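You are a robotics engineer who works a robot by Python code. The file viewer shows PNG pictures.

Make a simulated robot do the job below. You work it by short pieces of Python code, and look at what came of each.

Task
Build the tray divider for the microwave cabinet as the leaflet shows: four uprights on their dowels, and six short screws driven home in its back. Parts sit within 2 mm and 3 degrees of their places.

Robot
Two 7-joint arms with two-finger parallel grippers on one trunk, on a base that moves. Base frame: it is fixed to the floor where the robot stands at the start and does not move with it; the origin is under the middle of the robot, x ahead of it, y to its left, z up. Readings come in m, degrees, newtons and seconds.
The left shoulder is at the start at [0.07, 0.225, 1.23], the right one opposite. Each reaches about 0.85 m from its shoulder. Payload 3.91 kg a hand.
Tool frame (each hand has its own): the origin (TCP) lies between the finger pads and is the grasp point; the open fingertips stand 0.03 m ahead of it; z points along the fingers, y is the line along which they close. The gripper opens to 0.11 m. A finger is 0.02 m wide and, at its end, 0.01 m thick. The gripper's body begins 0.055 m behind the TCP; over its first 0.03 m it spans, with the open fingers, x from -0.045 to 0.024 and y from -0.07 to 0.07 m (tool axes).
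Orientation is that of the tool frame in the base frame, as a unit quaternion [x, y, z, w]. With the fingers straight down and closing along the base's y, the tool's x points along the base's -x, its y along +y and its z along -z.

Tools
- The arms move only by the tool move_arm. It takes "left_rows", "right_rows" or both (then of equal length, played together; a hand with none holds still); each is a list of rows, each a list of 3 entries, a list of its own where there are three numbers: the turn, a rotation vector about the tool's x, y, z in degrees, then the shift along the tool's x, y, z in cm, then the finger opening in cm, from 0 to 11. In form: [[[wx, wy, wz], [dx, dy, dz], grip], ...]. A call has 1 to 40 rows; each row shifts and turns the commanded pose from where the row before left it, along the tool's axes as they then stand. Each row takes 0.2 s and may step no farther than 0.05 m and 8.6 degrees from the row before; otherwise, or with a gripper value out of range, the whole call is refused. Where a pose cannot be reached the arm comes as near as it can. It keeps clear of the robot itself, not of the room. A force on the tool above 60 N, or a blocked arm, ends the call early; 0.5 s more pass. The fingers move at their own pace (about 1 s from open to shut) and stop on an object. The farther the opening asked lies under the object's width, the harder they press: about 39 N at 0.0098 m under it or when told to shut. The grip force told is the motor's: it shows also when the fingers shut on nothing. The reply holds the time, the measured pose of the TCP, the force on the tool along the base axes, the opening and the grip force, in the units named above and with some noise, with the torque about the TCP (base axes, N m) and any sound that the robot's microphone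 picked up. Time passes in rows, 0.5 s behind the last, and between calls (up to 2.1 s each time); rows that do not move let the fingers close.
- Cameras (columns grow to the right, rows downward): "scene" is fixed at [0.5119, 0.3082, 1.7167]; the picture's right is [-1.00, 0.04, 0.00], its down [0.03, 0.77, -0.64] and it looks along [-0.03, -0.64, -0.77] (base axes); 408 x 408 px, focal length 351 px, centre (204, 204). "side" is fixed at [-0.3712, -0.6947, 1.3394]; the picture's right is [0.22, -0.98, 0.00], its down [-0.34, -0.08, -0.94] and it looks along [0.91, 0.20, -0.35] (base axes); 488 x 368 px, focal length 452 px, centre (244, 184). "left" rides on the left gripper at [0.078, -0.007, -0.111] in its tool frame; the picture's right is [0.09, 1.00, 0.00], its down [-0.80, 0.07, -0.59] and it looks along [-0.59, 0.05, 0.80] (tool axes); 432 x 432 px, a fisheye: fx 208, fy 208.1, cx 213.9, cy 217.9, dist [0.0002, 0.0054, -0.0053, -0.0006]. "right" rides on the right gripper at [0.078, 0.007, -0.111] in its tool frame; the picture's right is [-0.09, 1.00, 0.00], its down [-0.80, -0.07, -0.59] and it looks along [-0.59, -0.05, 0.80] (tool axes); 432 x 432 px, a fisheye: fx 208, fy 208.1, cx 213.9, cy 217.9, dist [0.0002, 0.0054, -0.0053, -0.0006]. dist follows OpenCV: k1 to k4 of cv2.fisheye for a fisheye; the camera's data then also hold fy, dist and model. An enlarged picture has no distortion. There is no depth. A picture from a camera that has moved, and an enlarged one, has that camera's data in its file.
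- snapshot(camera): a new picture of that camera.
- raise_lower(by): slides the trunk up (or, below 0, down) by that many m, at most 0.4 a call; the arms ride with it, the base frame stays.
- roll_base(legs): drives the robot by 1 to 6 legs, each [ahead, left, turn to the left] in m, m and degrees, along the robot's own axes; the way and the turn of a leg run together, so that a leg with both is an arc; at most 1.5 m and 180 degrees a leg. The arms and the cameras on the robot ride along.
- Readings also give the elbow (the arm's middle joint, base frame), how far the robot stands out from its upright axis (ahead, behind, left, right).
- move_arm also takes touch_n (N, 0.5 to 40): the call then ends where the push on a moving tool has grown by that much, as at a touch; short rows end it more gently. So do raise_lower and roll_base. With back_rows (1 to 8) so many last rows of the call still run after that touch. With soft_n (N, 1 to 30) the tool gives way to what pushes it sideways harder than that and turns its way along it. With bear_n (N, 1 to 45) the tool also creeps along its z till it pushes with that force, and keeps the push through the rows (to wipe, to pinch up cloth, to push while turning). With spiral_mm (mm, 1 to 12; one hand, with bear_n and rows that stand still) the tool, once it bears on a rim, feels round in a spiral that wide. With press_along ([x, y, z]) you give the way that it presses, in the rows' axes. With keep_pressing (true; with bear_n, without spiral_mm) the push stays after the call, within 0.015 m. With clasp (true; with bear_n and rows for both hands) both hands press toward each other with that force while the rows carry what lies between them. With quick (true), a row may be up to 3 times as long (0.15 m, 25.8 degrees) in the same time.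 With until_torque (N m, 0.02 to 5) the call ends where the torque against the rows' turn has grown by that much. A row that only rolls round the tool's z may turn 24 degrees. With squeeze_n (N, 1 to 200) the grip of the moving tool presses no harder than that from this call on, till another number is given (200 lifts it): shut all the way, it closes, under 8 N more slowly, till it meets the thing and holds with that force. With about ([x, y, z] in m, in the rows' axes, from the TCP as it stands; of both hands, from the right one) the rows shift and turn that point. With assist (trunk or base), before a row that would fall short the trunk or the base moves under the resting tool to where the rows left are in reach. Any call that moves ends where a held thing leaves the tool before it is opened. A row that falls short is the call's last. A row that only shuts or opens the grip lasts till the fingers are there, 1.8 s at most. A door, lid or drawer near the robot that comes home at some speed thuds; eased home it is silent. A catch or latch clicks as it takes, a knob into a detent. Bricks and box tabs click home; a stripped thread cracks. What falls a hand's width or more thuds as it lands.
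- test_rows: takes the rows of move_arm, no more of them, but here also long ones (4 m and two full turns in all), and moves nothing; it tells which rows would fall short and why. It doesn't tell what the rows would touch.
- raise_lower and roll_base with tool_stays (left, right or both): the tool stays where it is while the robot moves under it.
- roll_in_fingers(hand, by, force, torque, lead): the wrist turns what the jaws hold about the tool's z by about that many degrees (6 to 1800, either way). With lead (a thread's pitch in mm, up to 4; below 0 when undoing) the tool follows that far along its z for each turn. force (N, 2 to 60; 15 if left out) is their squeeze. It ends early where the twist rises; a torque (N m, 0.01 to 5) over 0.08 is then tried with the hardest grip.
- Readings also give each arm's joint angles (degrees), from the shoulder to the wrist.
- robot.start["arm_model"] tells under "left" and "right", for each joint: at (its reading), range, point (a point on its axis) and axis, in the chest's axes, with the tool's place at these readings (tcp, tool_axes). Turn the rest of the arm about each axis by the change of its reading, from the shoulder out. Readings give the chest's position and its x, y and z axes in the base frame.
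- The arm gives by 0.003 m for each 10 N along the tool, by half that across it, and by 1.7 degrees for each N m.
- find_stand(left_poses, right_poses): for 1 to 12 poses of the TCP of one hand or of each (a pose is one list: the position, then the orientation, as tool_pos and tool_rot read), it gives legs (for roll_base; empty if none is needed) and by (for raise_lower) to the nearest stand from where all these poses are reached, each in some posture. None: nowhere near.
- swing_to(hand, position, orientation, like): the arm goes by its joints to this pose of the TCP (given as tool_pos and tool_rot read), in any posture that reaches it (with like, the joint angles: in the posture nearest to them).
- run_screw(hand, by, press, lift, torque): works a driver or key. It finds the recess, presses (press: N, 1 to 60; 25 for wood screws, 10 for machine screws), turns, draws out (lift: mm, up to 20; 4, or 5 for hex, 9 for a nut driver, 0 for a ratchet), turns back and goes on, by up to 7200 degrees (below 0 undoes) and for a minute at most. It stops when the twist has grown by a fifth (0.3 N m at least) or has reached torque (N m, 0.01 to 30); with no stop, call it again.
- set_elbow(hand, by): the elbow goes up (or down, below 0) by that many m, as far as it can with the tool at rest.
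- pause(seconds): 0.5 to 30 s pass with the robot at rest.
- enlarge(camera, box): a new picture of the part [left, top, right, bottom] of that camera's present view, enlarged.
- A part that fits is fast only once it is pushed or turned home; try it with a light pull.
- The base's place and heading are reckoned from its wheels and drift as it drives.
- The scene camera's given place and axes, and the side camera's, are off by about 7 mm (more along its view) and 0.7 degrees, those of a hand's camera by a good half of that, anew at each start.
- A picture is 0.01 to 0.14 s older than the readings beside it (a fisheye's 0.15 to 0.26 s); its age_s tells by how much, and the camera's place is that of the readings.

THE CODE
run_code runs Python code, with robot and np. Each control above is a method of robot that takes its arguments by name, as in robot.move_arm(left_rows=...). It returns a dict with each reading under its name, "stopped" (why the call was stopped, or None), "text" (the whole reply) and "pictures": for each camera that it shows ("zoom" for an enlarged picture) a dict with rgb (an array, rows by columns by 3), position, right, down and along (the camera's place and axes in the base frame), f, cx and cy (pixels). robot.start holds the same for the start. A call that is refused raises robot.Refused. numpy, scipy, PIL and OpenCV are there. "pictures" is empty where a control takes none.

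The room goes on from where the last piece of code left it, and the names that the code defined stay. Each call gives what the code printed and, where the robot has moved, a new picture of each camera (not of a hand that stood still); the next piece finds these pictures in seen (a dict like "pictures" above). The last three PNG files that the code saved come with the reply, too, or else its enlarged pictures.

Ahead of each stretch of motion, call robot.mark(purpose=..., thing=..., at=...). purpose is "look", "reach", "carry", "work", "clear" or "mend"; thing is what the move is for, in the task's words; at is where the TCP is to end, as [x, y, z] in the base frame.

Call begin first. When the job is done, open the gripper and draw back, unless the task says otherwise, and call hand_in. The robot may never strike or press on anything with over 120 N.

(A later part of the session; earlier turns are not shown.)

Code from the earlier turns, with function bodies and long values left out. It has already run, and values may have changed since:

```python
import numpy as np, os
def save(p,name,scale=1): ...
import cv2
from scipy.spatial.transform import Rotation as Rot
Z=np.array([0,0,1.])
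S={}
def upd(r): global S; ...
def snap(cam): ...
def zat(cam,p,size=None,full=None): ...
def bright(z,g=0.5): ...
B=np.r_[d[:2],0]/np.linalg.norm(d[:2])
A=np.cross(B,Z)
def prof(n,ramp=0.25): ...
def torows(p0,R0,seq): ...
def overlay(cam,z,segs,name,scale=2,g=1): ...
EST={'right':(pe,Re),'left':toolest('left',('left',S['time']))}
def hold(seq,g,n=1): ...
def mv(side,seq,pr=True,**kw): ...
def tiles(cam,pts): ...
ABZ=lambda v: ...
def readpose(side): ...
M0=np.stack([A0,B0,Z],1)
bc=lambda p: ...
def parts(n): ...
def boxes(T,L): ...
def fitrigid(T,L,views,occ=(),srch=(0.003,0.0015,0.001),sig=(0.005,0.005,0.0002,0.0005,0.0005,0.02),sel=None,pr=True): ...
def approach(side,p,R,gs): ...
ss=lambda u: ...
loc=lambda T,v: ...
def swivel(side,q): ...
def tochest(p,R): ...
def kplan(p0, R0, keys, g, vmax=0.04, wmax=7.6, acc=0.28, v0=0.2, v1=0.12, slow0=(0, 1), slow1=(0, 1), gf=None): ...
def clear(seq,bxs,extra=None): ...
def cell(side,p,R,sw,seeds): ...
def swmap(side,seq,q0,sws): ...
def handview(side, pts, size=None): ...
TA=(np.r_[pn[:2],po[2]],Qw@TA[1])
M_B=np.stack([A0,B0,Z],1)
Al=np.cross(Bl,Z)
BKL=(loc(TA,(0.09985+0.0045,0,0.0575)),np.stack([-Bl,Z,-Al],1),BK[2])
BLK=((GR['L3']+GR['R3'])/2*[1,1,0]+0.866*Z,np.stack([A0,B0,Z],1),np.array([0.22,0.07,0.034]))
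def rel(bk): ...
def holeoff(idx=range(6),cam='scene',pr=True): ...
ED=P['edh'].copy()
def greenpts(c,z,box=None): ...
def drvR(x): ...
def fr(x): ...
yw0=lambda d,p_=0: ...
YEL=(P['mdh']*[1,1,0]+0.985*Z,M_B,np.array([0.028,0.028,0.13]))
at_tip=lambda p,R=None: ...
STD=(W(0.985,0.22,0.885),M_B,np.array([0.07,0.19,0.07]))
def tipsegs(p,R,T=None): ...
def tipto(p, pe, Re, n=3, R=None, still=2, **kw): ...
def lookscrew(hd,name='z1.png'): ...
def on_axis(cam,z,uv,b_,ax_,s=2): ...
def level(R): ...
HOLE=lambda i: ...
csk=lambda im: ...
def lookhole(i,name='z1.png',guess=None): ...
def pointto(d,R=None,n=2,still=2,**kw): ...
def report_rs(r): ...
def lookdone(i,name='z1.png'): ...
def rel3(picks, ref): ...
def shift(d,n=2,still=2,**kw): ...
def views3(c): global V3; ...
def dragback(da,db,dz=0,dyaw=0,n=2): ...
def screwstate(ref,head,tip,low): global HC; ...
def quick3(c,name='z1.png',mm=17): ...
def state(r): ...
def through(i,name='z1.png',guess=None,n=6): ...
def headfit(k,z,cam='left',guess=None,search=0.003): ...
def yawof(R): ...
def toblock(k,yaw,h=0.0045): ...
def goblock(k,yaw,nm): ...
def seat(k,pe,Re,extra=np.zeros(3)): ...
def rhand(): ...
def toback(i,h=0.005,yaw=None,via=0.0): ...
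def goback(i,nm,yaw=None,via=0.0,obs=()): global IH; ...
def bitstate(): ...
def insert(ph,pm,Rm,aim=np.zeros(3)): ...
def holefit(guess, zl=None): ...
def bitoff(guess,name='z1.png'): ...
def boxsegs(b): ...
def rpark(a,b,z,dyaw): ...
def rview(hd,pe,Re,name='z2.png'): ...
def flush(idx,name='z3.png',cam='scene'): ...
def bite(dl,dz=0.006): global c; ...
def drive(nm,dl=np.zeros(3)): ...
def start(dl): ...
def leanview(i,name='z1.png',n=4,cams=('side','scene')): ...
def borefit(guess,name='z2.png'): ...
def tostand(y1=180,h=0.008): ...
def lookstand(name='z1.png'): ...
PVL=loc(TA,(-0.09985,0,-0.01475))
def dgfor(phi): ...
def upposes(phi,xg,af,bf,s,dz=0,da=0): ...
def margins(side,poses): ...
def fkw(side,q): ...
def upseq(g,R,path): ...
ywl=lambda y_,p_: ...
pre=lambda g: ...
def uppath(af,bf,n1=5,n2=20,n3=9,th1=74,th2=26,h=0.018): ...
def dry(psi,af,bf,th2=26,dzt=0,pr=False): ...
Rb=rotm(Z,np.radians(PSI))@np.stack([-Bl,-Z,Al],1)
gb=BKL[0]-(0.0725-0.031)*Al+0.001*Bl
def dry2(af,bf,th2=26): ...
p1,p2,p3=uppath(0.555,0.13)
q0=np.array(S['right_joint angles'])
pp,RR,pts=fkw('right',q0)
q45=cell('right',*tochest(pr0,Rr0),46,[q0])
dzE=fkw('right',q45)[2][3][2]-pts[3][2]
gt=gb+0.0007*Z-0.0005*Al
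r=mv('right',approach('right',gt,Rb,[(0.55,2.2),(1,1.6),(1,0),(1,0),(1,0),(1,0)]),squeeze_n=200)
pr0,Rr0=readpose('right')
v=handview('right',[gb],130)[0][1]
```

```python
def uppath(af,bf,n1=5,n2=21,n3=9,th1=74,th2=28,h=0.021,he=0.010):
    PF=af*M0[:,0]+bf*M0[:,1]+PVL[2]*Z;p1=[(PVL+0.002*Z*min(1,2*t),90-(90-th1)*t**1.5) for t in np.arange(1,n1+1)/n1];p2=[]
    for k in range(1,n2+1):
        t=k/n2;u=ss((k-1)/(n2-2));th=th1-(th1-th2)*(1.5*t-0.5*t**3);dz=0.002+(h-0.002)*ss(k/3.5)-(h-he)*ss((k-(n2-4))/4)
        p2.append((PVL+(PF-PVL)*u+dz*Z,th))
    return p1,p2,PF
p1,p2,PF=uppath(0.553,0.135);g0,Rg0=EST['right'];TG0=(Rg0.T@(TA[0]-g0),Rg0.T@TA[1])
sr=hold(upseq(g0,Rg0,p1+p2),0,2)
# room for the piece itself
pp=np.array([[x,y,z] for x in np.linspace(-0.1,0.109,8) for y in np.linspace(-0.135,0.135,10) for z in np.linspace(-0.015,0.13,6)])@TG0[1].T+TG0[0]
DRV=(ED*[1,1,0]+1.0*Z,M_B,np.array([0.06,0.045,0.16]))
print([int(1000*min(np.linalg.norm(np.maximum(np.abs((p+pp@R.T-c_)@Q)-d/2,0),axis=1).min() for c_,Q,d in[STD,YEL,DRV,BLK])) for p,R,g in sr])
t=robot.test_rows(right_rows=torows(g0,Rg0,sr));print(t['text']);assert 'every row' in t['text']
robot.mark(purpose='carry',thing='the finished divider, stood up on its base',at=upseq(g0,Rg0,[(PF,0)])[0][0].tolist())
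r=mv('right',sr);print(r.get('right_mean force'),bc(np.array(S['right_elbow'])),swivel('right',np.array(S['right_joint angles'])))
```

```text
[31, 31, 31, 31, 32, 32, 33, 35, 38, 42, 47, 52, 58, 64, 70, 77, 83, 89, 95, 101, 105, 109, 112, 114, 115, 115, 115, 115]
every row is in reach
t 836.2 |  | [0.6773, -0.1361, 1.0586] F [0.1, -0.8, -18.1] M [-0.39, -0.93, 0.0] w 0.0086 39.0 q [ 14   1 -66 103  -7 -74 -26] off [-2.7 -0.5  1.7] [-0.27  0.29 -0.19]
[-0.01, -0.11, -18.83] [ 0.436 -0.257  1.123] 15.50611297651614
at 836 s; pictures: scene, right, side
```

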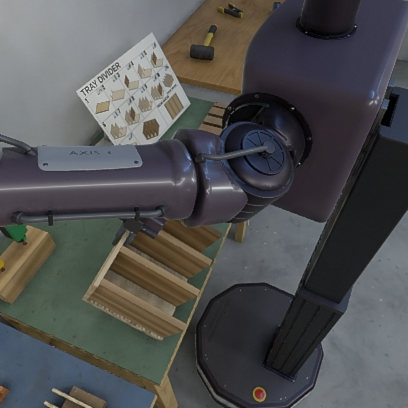

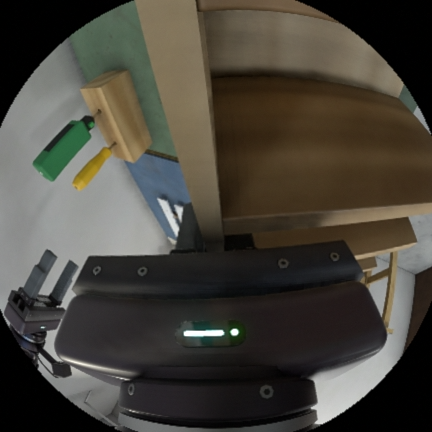

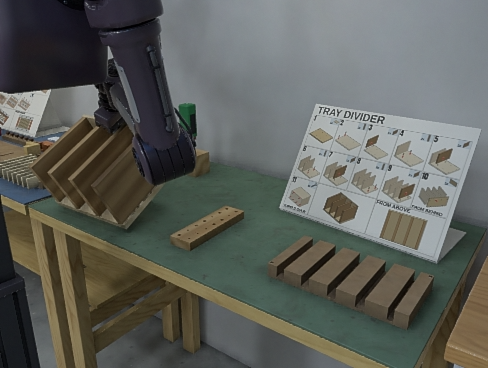

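```python
pm,Rm=readpose('right');Tc=(pm+Rm@TG0[0],Rm@TG0[1])
PB=parts(4)+[(np.array([0.09985+0.0045,0,0.0575]),np.array([0.0091,0.2701,0.1452]))]
def fitall(T,pr=True):
    vs=tiles('side',[loc(T,v) for v in((-0.08,-0.12,0.0),(-0.08,-0.1,0.11),(-0.08,0.07,0.11),(-0.08,0.1,0.0),(0.0,-0.12,0.0),(0.0,0.0,0.12))])+tiles('scene',[loc(T,v) for v in((-0.08,0.12,0.03),(0.08,0.12,0.03),(-0.08,0.0,0.11),(0.05,0.12,0.12),(-0.08,-0.08,0.11))])
    return fitrigid(T,PB,vs,srch=(0.006,0.003,0.0015,0.001),sig=(0.006,0.006,0.006,0.03,0.03,0.03),pr=pr)
Tf=fitall(Tc)
E=[loc(Tf,(-0.09985,b_,-0.01475)) for b_ in(-0.135,0.135)];print([bc(e).tolist() for e in E],[(e[2]-0.8495)*1000 for e in E],'tilt',np.degrees(np.arcsin(Tf[1][2,0])))
ims=[]
for cam,sz in(('side',150),('scene',170)):
    z=zat(cam,loc(Tf,(0,0,0.05)),size=sz);im=overlay(cam,z,sum([boxsegs(b) for b in boxes(Tf,PB)],[]),None,2,0.7);ims.append(cv2.resize(im,(int(im.shape[1]*736/im.shape[0]),736)))
save(np.hstack(ims),'z1.png')
```

```text
rigid n [97, 143, 114, 165, 62, 104, 75, 93, 83, 84, 62] med 0.12 d [ 2.6   1.13 -1.41] [-0.19 -0.38  0.22] sd [0.03 0.03 0.03] [0.02 0.02 0.01]
[[0.554, -0.002, 0.862], [0.555, 0.268, 0.859]] [np.float64(12.753553274884588), np.float64(9.700247146960717)] tilt 28.1548111282089
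at 836 s; pictures: z1.png
```

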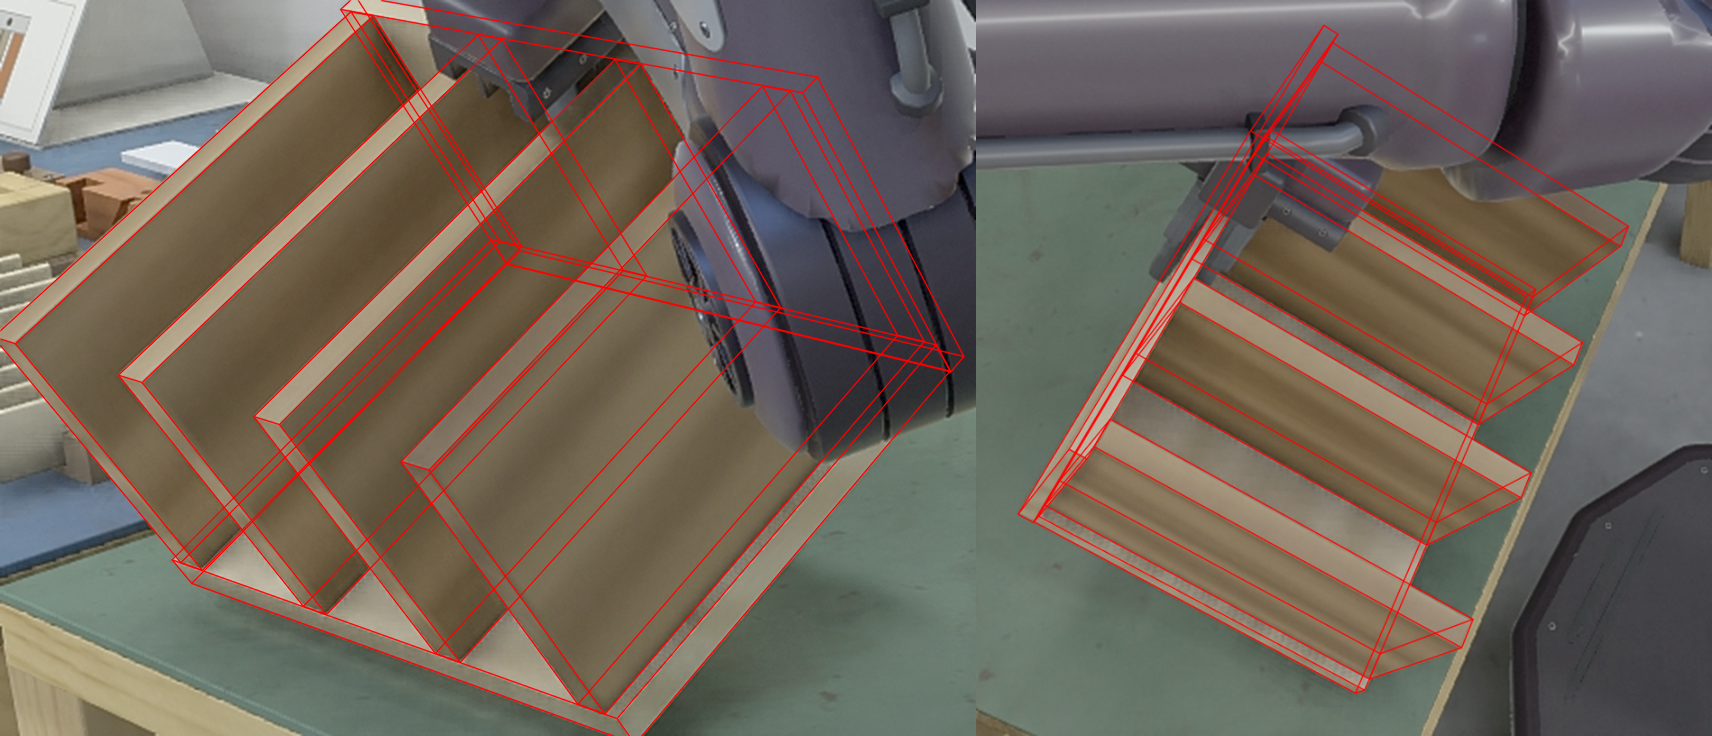

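```python
TG1=(Rm.T@(Tf[0]-pm),Rm.T@Tf[1]);q0=np.array(S['right_joint angles']);pts=fkw('right',q0)[2];q=q0
for sw in range(25,81,10): q=cell('right',*tochest(pm,Rm),sw,[q]);print(sw,q.round(),round(fkw('right',q)[2][3][2]-pts[3][2],3))
dzE=fkw('right',q)[2][3][2]-pts[3][2]
r=upd(robot.set_elbow(hand='right',by=round(float(dzE),3)));print(r['stopped'],r['right_wrist_force'],r['right_moment'],r['right_joint angles'])
print('swivel',swivel('right',np.array(S['right_joint angles'])),bc(np.array(S['right_elbow'])))
pm,Rm=readpose('right');EST['right']=(pm,Rm);Tf=fitall((pm+Rm@TG1[0],Rm@TG1[1]))
def setdown(Tf,n0=4,n=12,over=0.0005):
    p0,R0=EST['right'];e0=loc(Tf,(-0.09985,0,-0.01475));by=Tf[1][:,1]*[1,1,0];by/=np.linalg.norm(by);Rf=np.stack([np.cross(by,Z),by,Z],1)
    roll=Rot.from_rotvec(np.cross(Tf[1][:,1],by));rest=Rot.from_matrix(Rf@(roll.as_matrix()@Tf[1]).T).as_rotvec();h=e0[2]-0.8495+over;o=[]
    for k,t in enumerate(prof(n,0.4)):
        s_=ss((k+1)/n0);Q=Rot.from_rotvec(rest*t).as_matrix()@Rot.from_rotvec(roll.as_rotvec()*s_).as_matrix();o.append((e0-h*s_*Z+Q@(p0-e0),Q@R0,0))
    print('edge height',round(h*1000,1),'turn',np.degrees(np.linalg.norm(rest)).round(1));return o
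sr=setdown(Tf);print([bc(p).tolist() for p,R,g in sr])
out=[(sr[-1][0]-0.03*k*sr[-1][1][:,2],sr[-1][1],3.4) for k in(1,2,3)]
print(robot.test_rows(right_rows=torows(*EST['right'],sr+out))['text'])
```

```text
25 [ 22.   2. -67. 103. -29. -72.  -1.] 0.013
35 [ 30.   3. -71. 101. -42. -69.  18.] 0.032
45 [ 38.   3. -75. 100. -50. -65.  33.] 0.056
55 [ 46.   3. -81. 100. -53. -60.  44.] 0.083
65 [ 54.   2. -87.  99. -54. -56.  54.] 0.114
75 [ 62.   0. -94. 100. -54. -51.  62.] 0.147
None [-0.5, 0.7, -19.1] [-0.36, -0.97, -0.01] [14.4, 0.8, -66.4, 103.4, -7.3, -73.7, -25.7]
swivel 15.572645427847826 [ 0.437 -0.255  1.122]
rigid n [98, 140, 119, 166, 53, 100, 75, 90, 85, 88, 63] med 0.11 d [ 0.14  0.03 -0.2 ] [-0.01 -0.06 -0.05] sd [0.03 0.03 0.03] [0.02 0.02 0.01]
edge height 11.3 turn 28.2
[[0.68, 0.133, 1.055], [0.686, 0.133, 1.047], [0.694, 0.132, 1.038], [0.703, 0.132, 1.029], [0.713, 0.131, 1.02], [0.723, 0.131, 1.01], [0.732, 0.131, 1.0], [0.74, 0.131, 0.99], [0.747, 0.131, 0.98], [0.753, 0.131, 0.972], [0.756, 0.131, 0.966], [0.757, 0.131, 0.964]]
every row is in reach
at 839 s; pictures: scene, side, 3385_zoom.png, 3386_zoom.png, 3387_zoom.png
```

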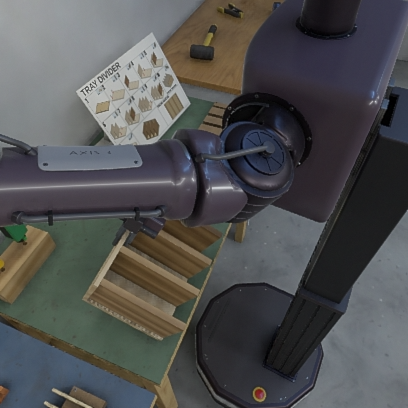

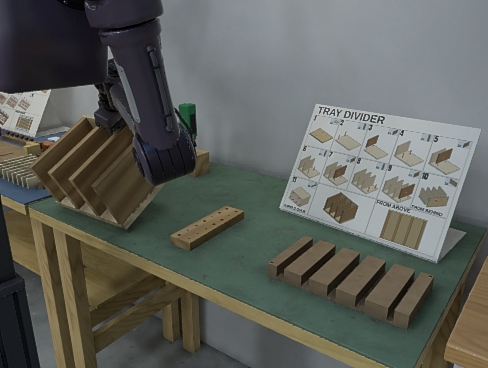

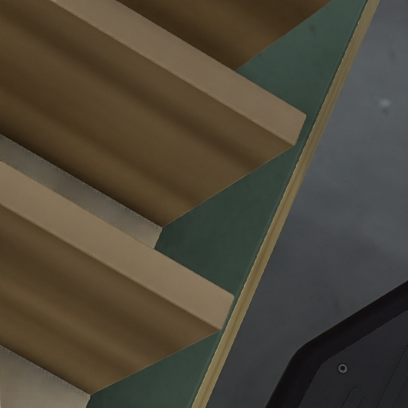

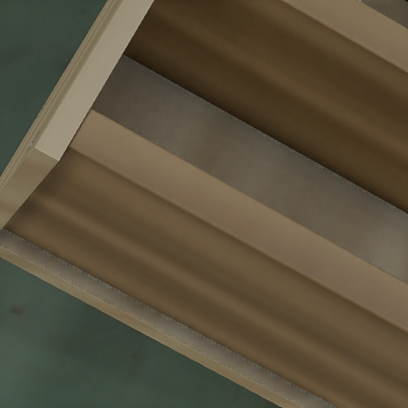

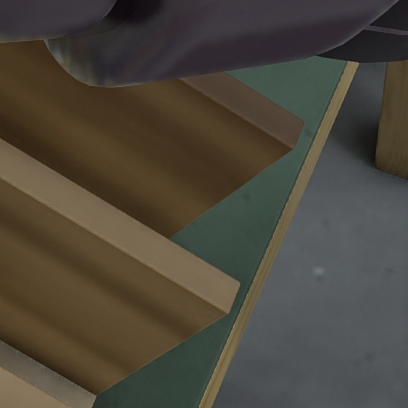

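```python
robot.mark(purpose='carry',thing='the finished divider, set down on its base',at=sr[-1][0].tolist())
r=mv('right',hold(sr,0,3));print(r.get('right_mean force'),bc(np.array(S['right_elbow'])))
pm,Rm=readpose('right');Tf=fitall((pm+Rm@TG1[0],Rm@TG1[1]))
E=[loc(Tf,(x_,b_,-0.01475)) for x_ in(-0.09985,0.109) for b_ in(-0.135,0.135)];print([bc(e).tolist() for e in E],[round((e[2]-0.8495)*1000,1) for e in E])
def showall(Tf):
    ims=[]
    for cam,sz in(('side',150),('scene',170)):
        z=zat(cam,loc(Tf,(0,0,0.05)),size=sz);im=overlay(cam,z,sum([boxsegs(b) for b in boxes(Tf,PB)],[]),None,2,0.7);ims.append(cv2.resize(im,(int(im.shape[1]*736/im.shape[0]),736)))
    save(np.hstack(ims),'z1.png')
showall(Tf)
```

```text
t 843.2 |  | [0.7527, -0.1658, 0.9661] F [0.4, -0.6, -14.3] M [-0.44, -0.68, 0.23] w 0.0087 38.8 q [ 45 -12 -63  53 -64 -35  29] off [3.2 3.2 1.7] [ 0.01 -0.39 -0.09]
[-0.49, -0.68, -15.06] [ 0.572 -0.211  1.214]
rigid n [93, 121, 124, 115, 110, 157, 103, 116, 146, 129, 102] med 0.14 d [-0.5  -1.45  0.16] [-0.23 -0.09  0.16] sd [0.03 0.02 0.02] [0.01 0.02 0.01]
[[0.556, 0.0, 0.85], [0.556, 0.27, 0.85], [0.765, 0.0, 0.851], [0.765, 0.27, 0.851]] [np.float64(0.2), np.float64(0.2), np.float64(1.6), np.float64(1.6)]
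at 843 s; pictures: scene, right, side, z1.png
```

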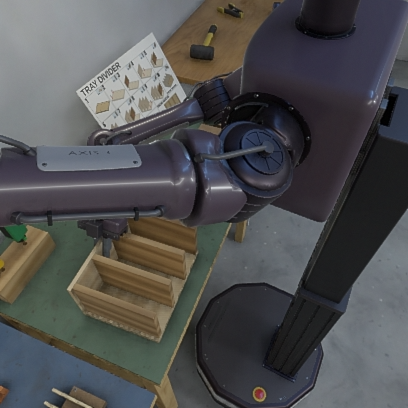

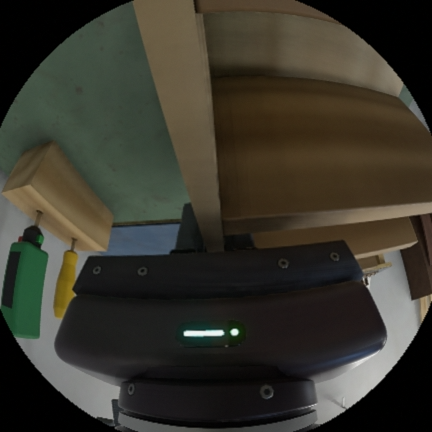

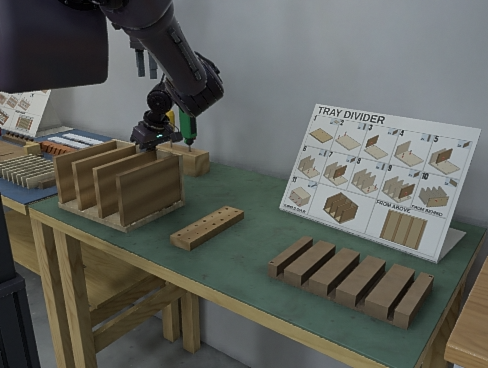

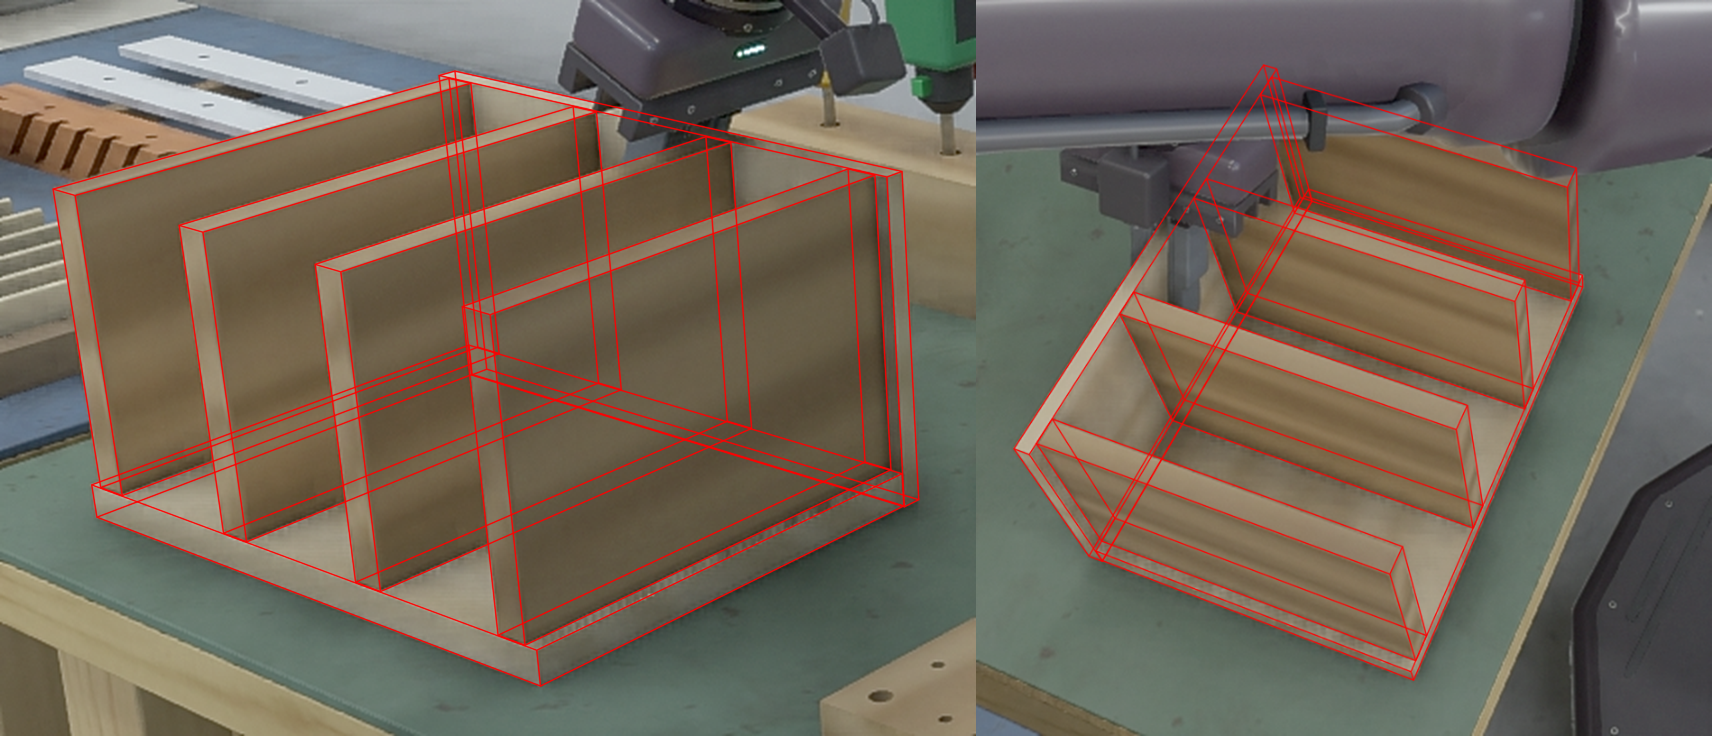

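```python
p0,R0=EST['right'];seq=[(p0-x*Z,R0,0) for x in(0.0015,0.003,0.004,0.0048)]
r=mv('right',hold(seq,0,3));print(r.get('right_mean force'));EST['right']=seq[-1][:2]
pm,Rm=readpose('right');Tf=fitall((pm+Rm@TG1[0],Rm@TG1[1]))
E=[loc(Tf,(x_,b_,-0.01475)) for x_ in(-0.09985,0.109) for b_ in(-0.135,0.135)];hz=[round((e[2]-0.8495)*1000,1) for e in E];print(hz)
zt=Rm[:,2];keys=[(pm-0.05*zt,Rm),(pm-0.085*zt+0.004*Z,Rm),(pm+0.125*Z-0.13*B-0.04*A,Rm),(pm+0.14*Z-0.22*B-0.08*A,Rm)]
so=[(pm,Rm,3.2)]*3+kplan(pm,Rm,keys,3.2,vmax=0.032,acc=0.22,slow0=(0.06,0.018));print(clear(so,boxes(Tf,PB)))
print(robot.test_rows(right_rows=torows(pm,Rm,so))['text'])
```

```text
t 844.7 |  | [0.7534, -0.1667, 0.9641] F [2.0, -0.7, -3.3] M [-0.32, -0.12, 0.36] w 0.0087 38.8 q [ 45 -12 -63  52 -64 -35  28] off [3.9 2.3 4.5] [ 0.14 -0.14 -0.19]
[-0.01, -1.35, -4.78]
rigid n [93, 125, 127, 115, 110, 150, 101, 115, 151, 130, 103] med 0.15 d [-0.91 -1.65  0.67] [-0.21 -0.01  0.02] sd [0.03 0.02 0.02] [0.01 0.02 0.01]
[np.float64(0.2), np.float64(0.2), np.float64(0.2), np.float64(0.2)]
[ 10  10  10   8   8  10  11  15  33  46  56  63  74  89  99 107 111]
every row is in reach
at 845 s; pictures: scene, side, 3422_zoom.png, 3423_zoom.png, 3424_zoom.png
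```

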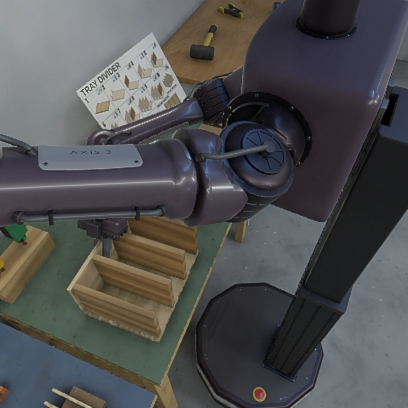

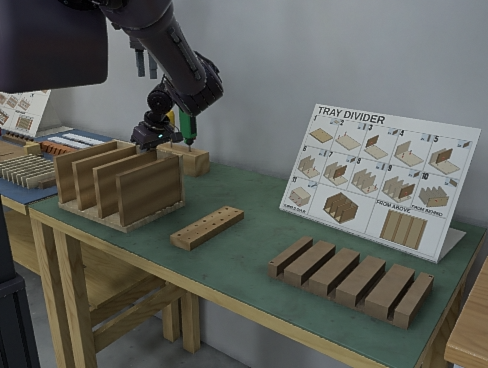

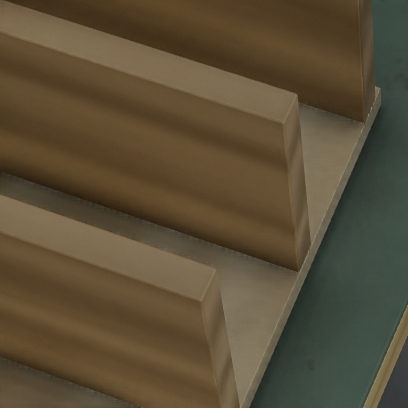

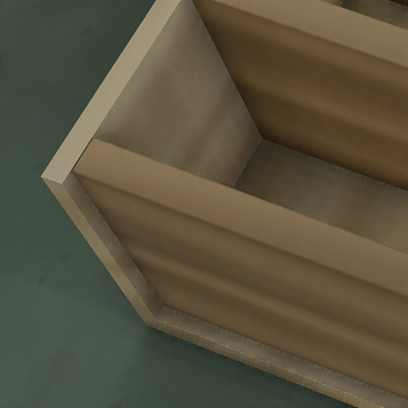

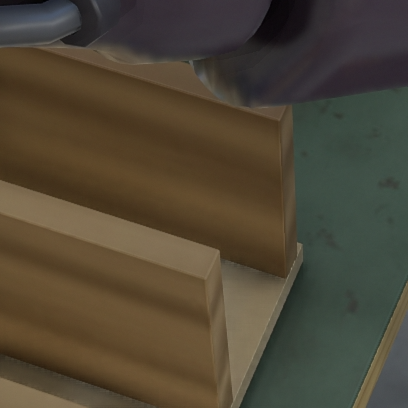

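```python
robot.mark(purpose='clear',thing='the finished divider',at=so[-1][0].tolist())
EST['right']=(pm,Rm);r=mv('right',so[2:])
Tf=fitall(Tf);E=[loc(Tf,(x_,b_,-0.01475)) for x_ in(-0.09985,0.109) for b_ in(-0.135,0.135)];print([bc(e).tolist() for e in E],[round((e[2]-0.8495)*1000,1) for e in E]);showall(Tf)
```

```text
t 850.4 |  | [0.5916, -0.3396, 1.1] F [0.1, 0.0, 0.7] M [-0.01, 0.02, -0.01] w 0.0322 0.0 q [ 68  38 -79 117 -72  -8  66] off [-1.3 -2.1 -4.3] [-0.14 -0.11  0.21]
rigid n [94, 127, 124, 114, 110, 157, 99, 116, 150, 127, 113] med 0.14 d [ 0.63 -0.47  0.  ] [ 0.02  0.01 -0.19] sd [0.03 0.03 0.02] [0.01 0.02 0.01]
[[0.555, 0.0, 0.85], [0.557, 0.27, 0.85], [0.764, -0.001, 0.85], [0.766, 0.269, 0.85]] [np.float64(0.2), np.float64(0.3), np.float64(0.2), np.float64(0.3)]
at 850 s; pictures: scene, right, side, z1.png
```

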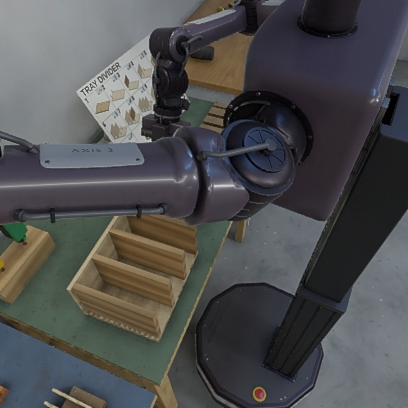

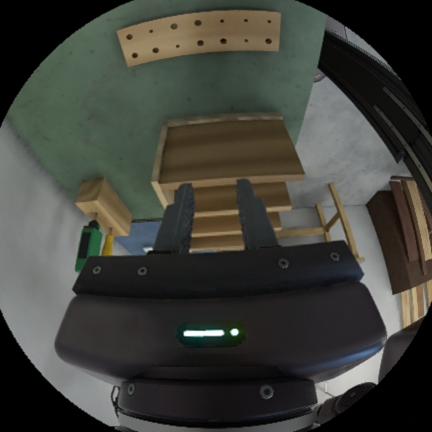

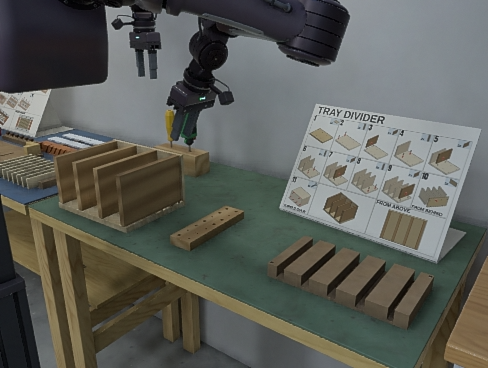

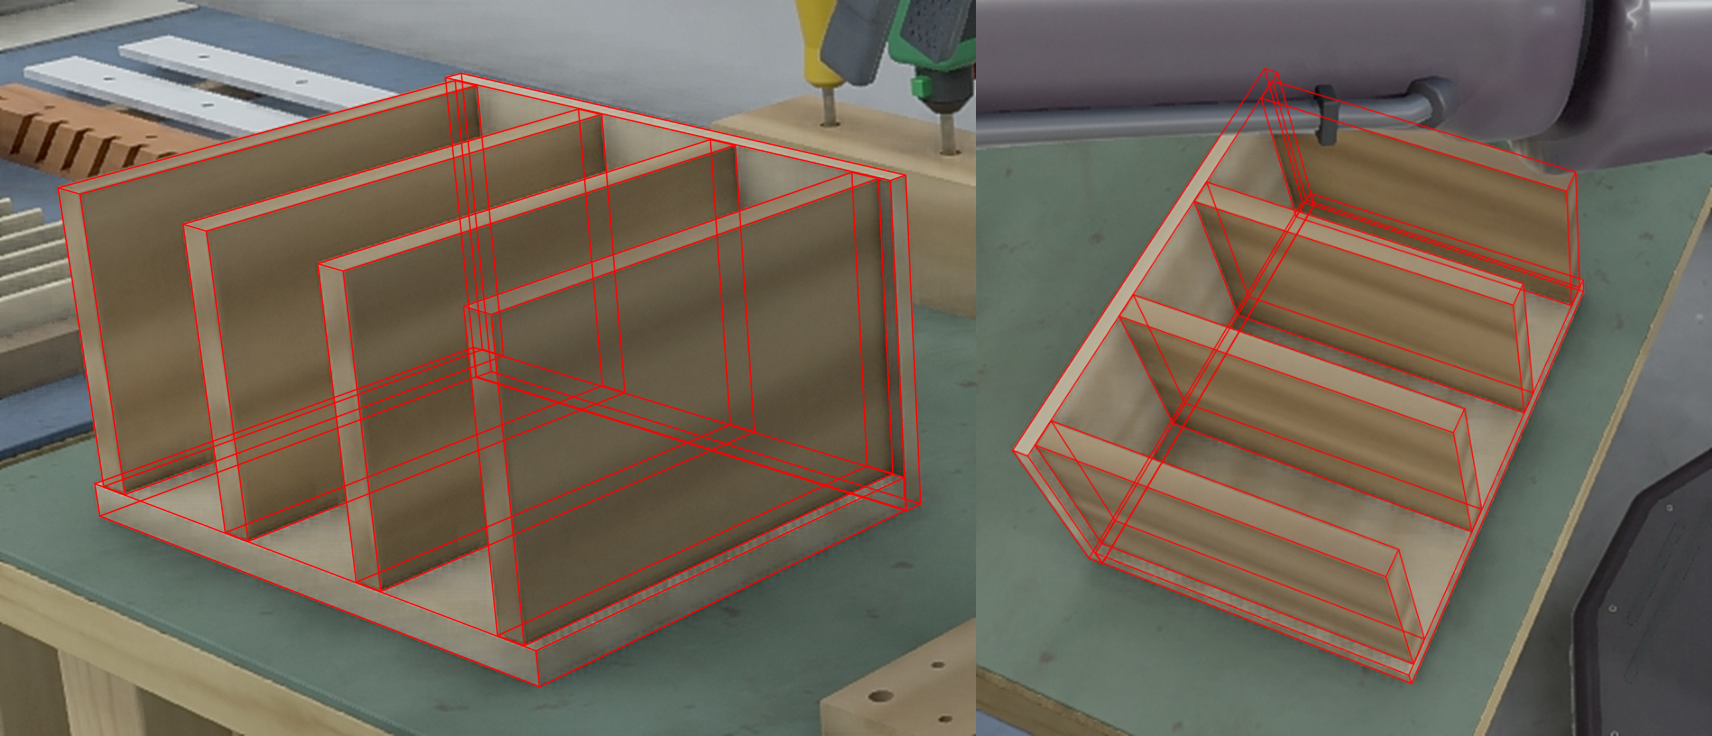

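```python
vs=tiles('side',[loc(Tf,v) for v in((-0.08,-0.12,0.0),(-0.08,-0.1,0.11),(-0.08,0.07,0.11),(-0.08,0.1,0.0),(0.06,-0.12,0.0),(0.0,0.0,0.12),(0.09,-0.1,0.11),(0.09,0.08,0.12))])+tiles('scene',[loc(Tf,v) for v in((-0.08,0.12,0.03),(0.08,0.12,0.03),(-0.08,0.0,0.11),(0.08,0.12,0.12),(-0.08,-0.08,0.11),(0.08,0,0.12),(-0.08,-0.1,0.02))])
bs=boxes(Tf,PB)
for j,nm in enumerate(['base','upright 1','upright 2','upright 3','upright 4','back']):
    Tj=fitrigid((bs[j][0],bs[j][1]),[(np.zeros(3),bs[j][2])],vs,occ=[b for k,b in enumerate(bs) if k!=j],srch=(0.002,0.001),sig=(0.003,0.003,0.003,0.03,0.03,0.03),pr=False)
    print(nm,'mm',((Tj[0]-bs[j][0])@Tf[1]*1000).round(1),'deg',np.degrees(Rot.from_matrix(Tj[1]@bs[j][1].T).magnitude()).round(2))
hs=[Tf[0]+Tf[1]@(TA[1].T@(HOLE(i)-TA[0])) for i in range(6)];ims=[]
for h in hs:
    acc=[zat('left',h,size=14) for k in range(3)];z=dict(acc[0]);z['rgb']=np.mean([a['rgb'] for a in acc],0).astype(np.uint8);ims.append(cv2.resize(bright(z,0.6)[108:324,108:324],(260,260),interpolation=cv2.INTER_CUBIC))
save(np.hstack(ims),'z1.png');f=snap('left');save(cv2.resize(bright(f,0.8),None,fx=2,fy=2),'z2.png')
z=zat('side',ED+0.05*Z,size=110);save(bright(z,0.8),'z3.png',1.5)
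```

```text
base mm [-0.3  0.  -0. ] deg 0.06
upright 1 mm [0.1 0.4 0.1] deg 0.26
upright 2 mm [ 0.1  0.1 -0. ] deg 0.26
upright 3 mm [ 0.1 -0.2  0.1] deg 0.14
upright 4 mm [-0.1 -0.4  0.2] deg 0.15
back mm [-0.2 -0.5  0.1] deg 0.08
at 850 s; pictures: z1.png, z2.png, z3.png
```

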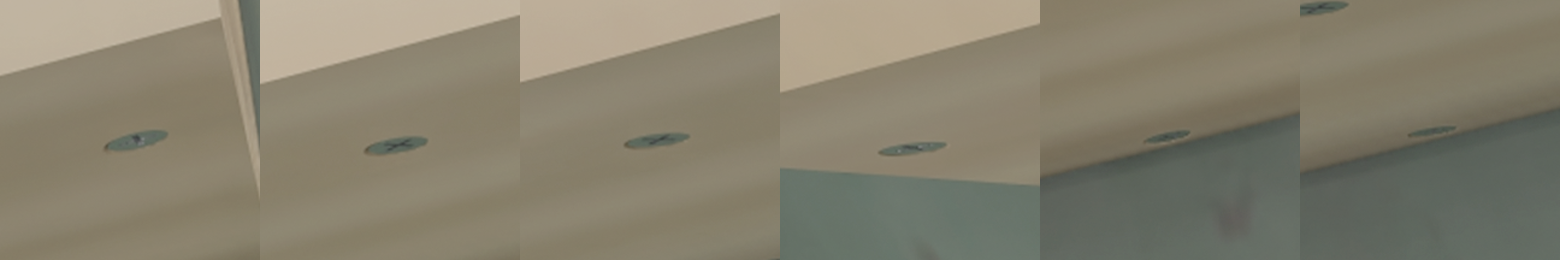

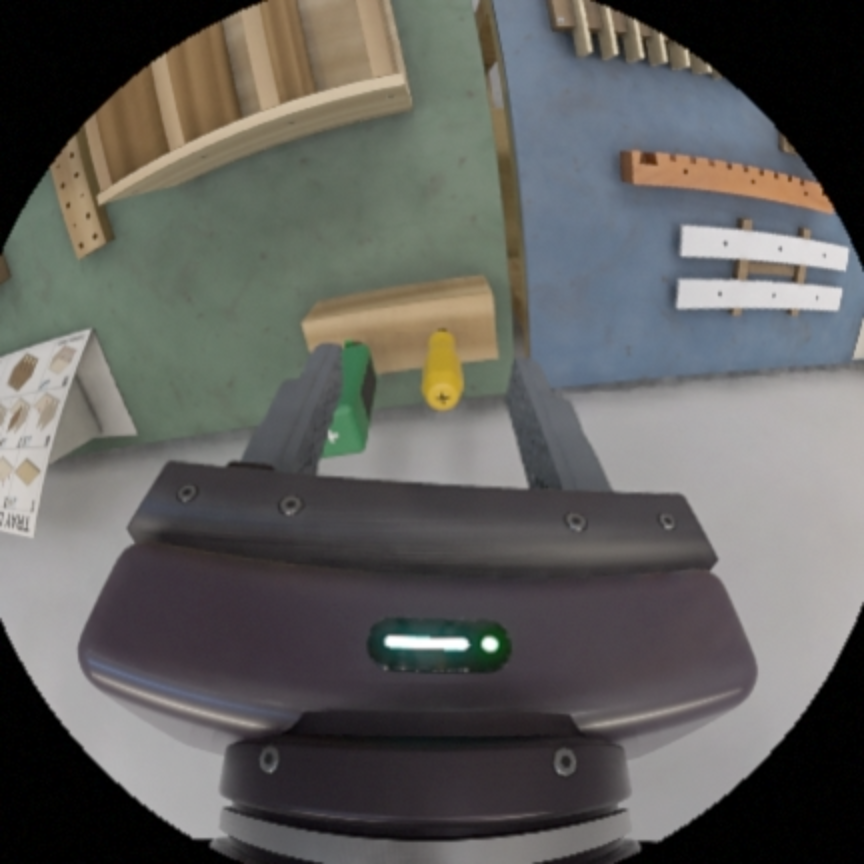

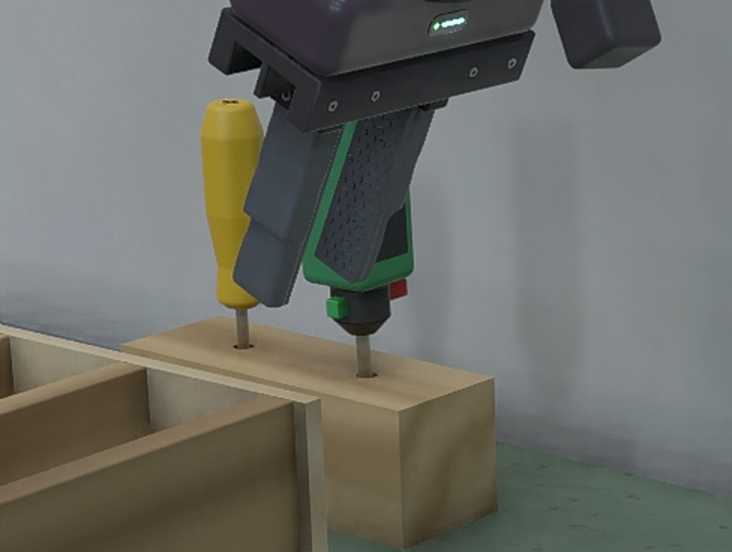

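Request:
hand_in()

```text
Handed in.
```

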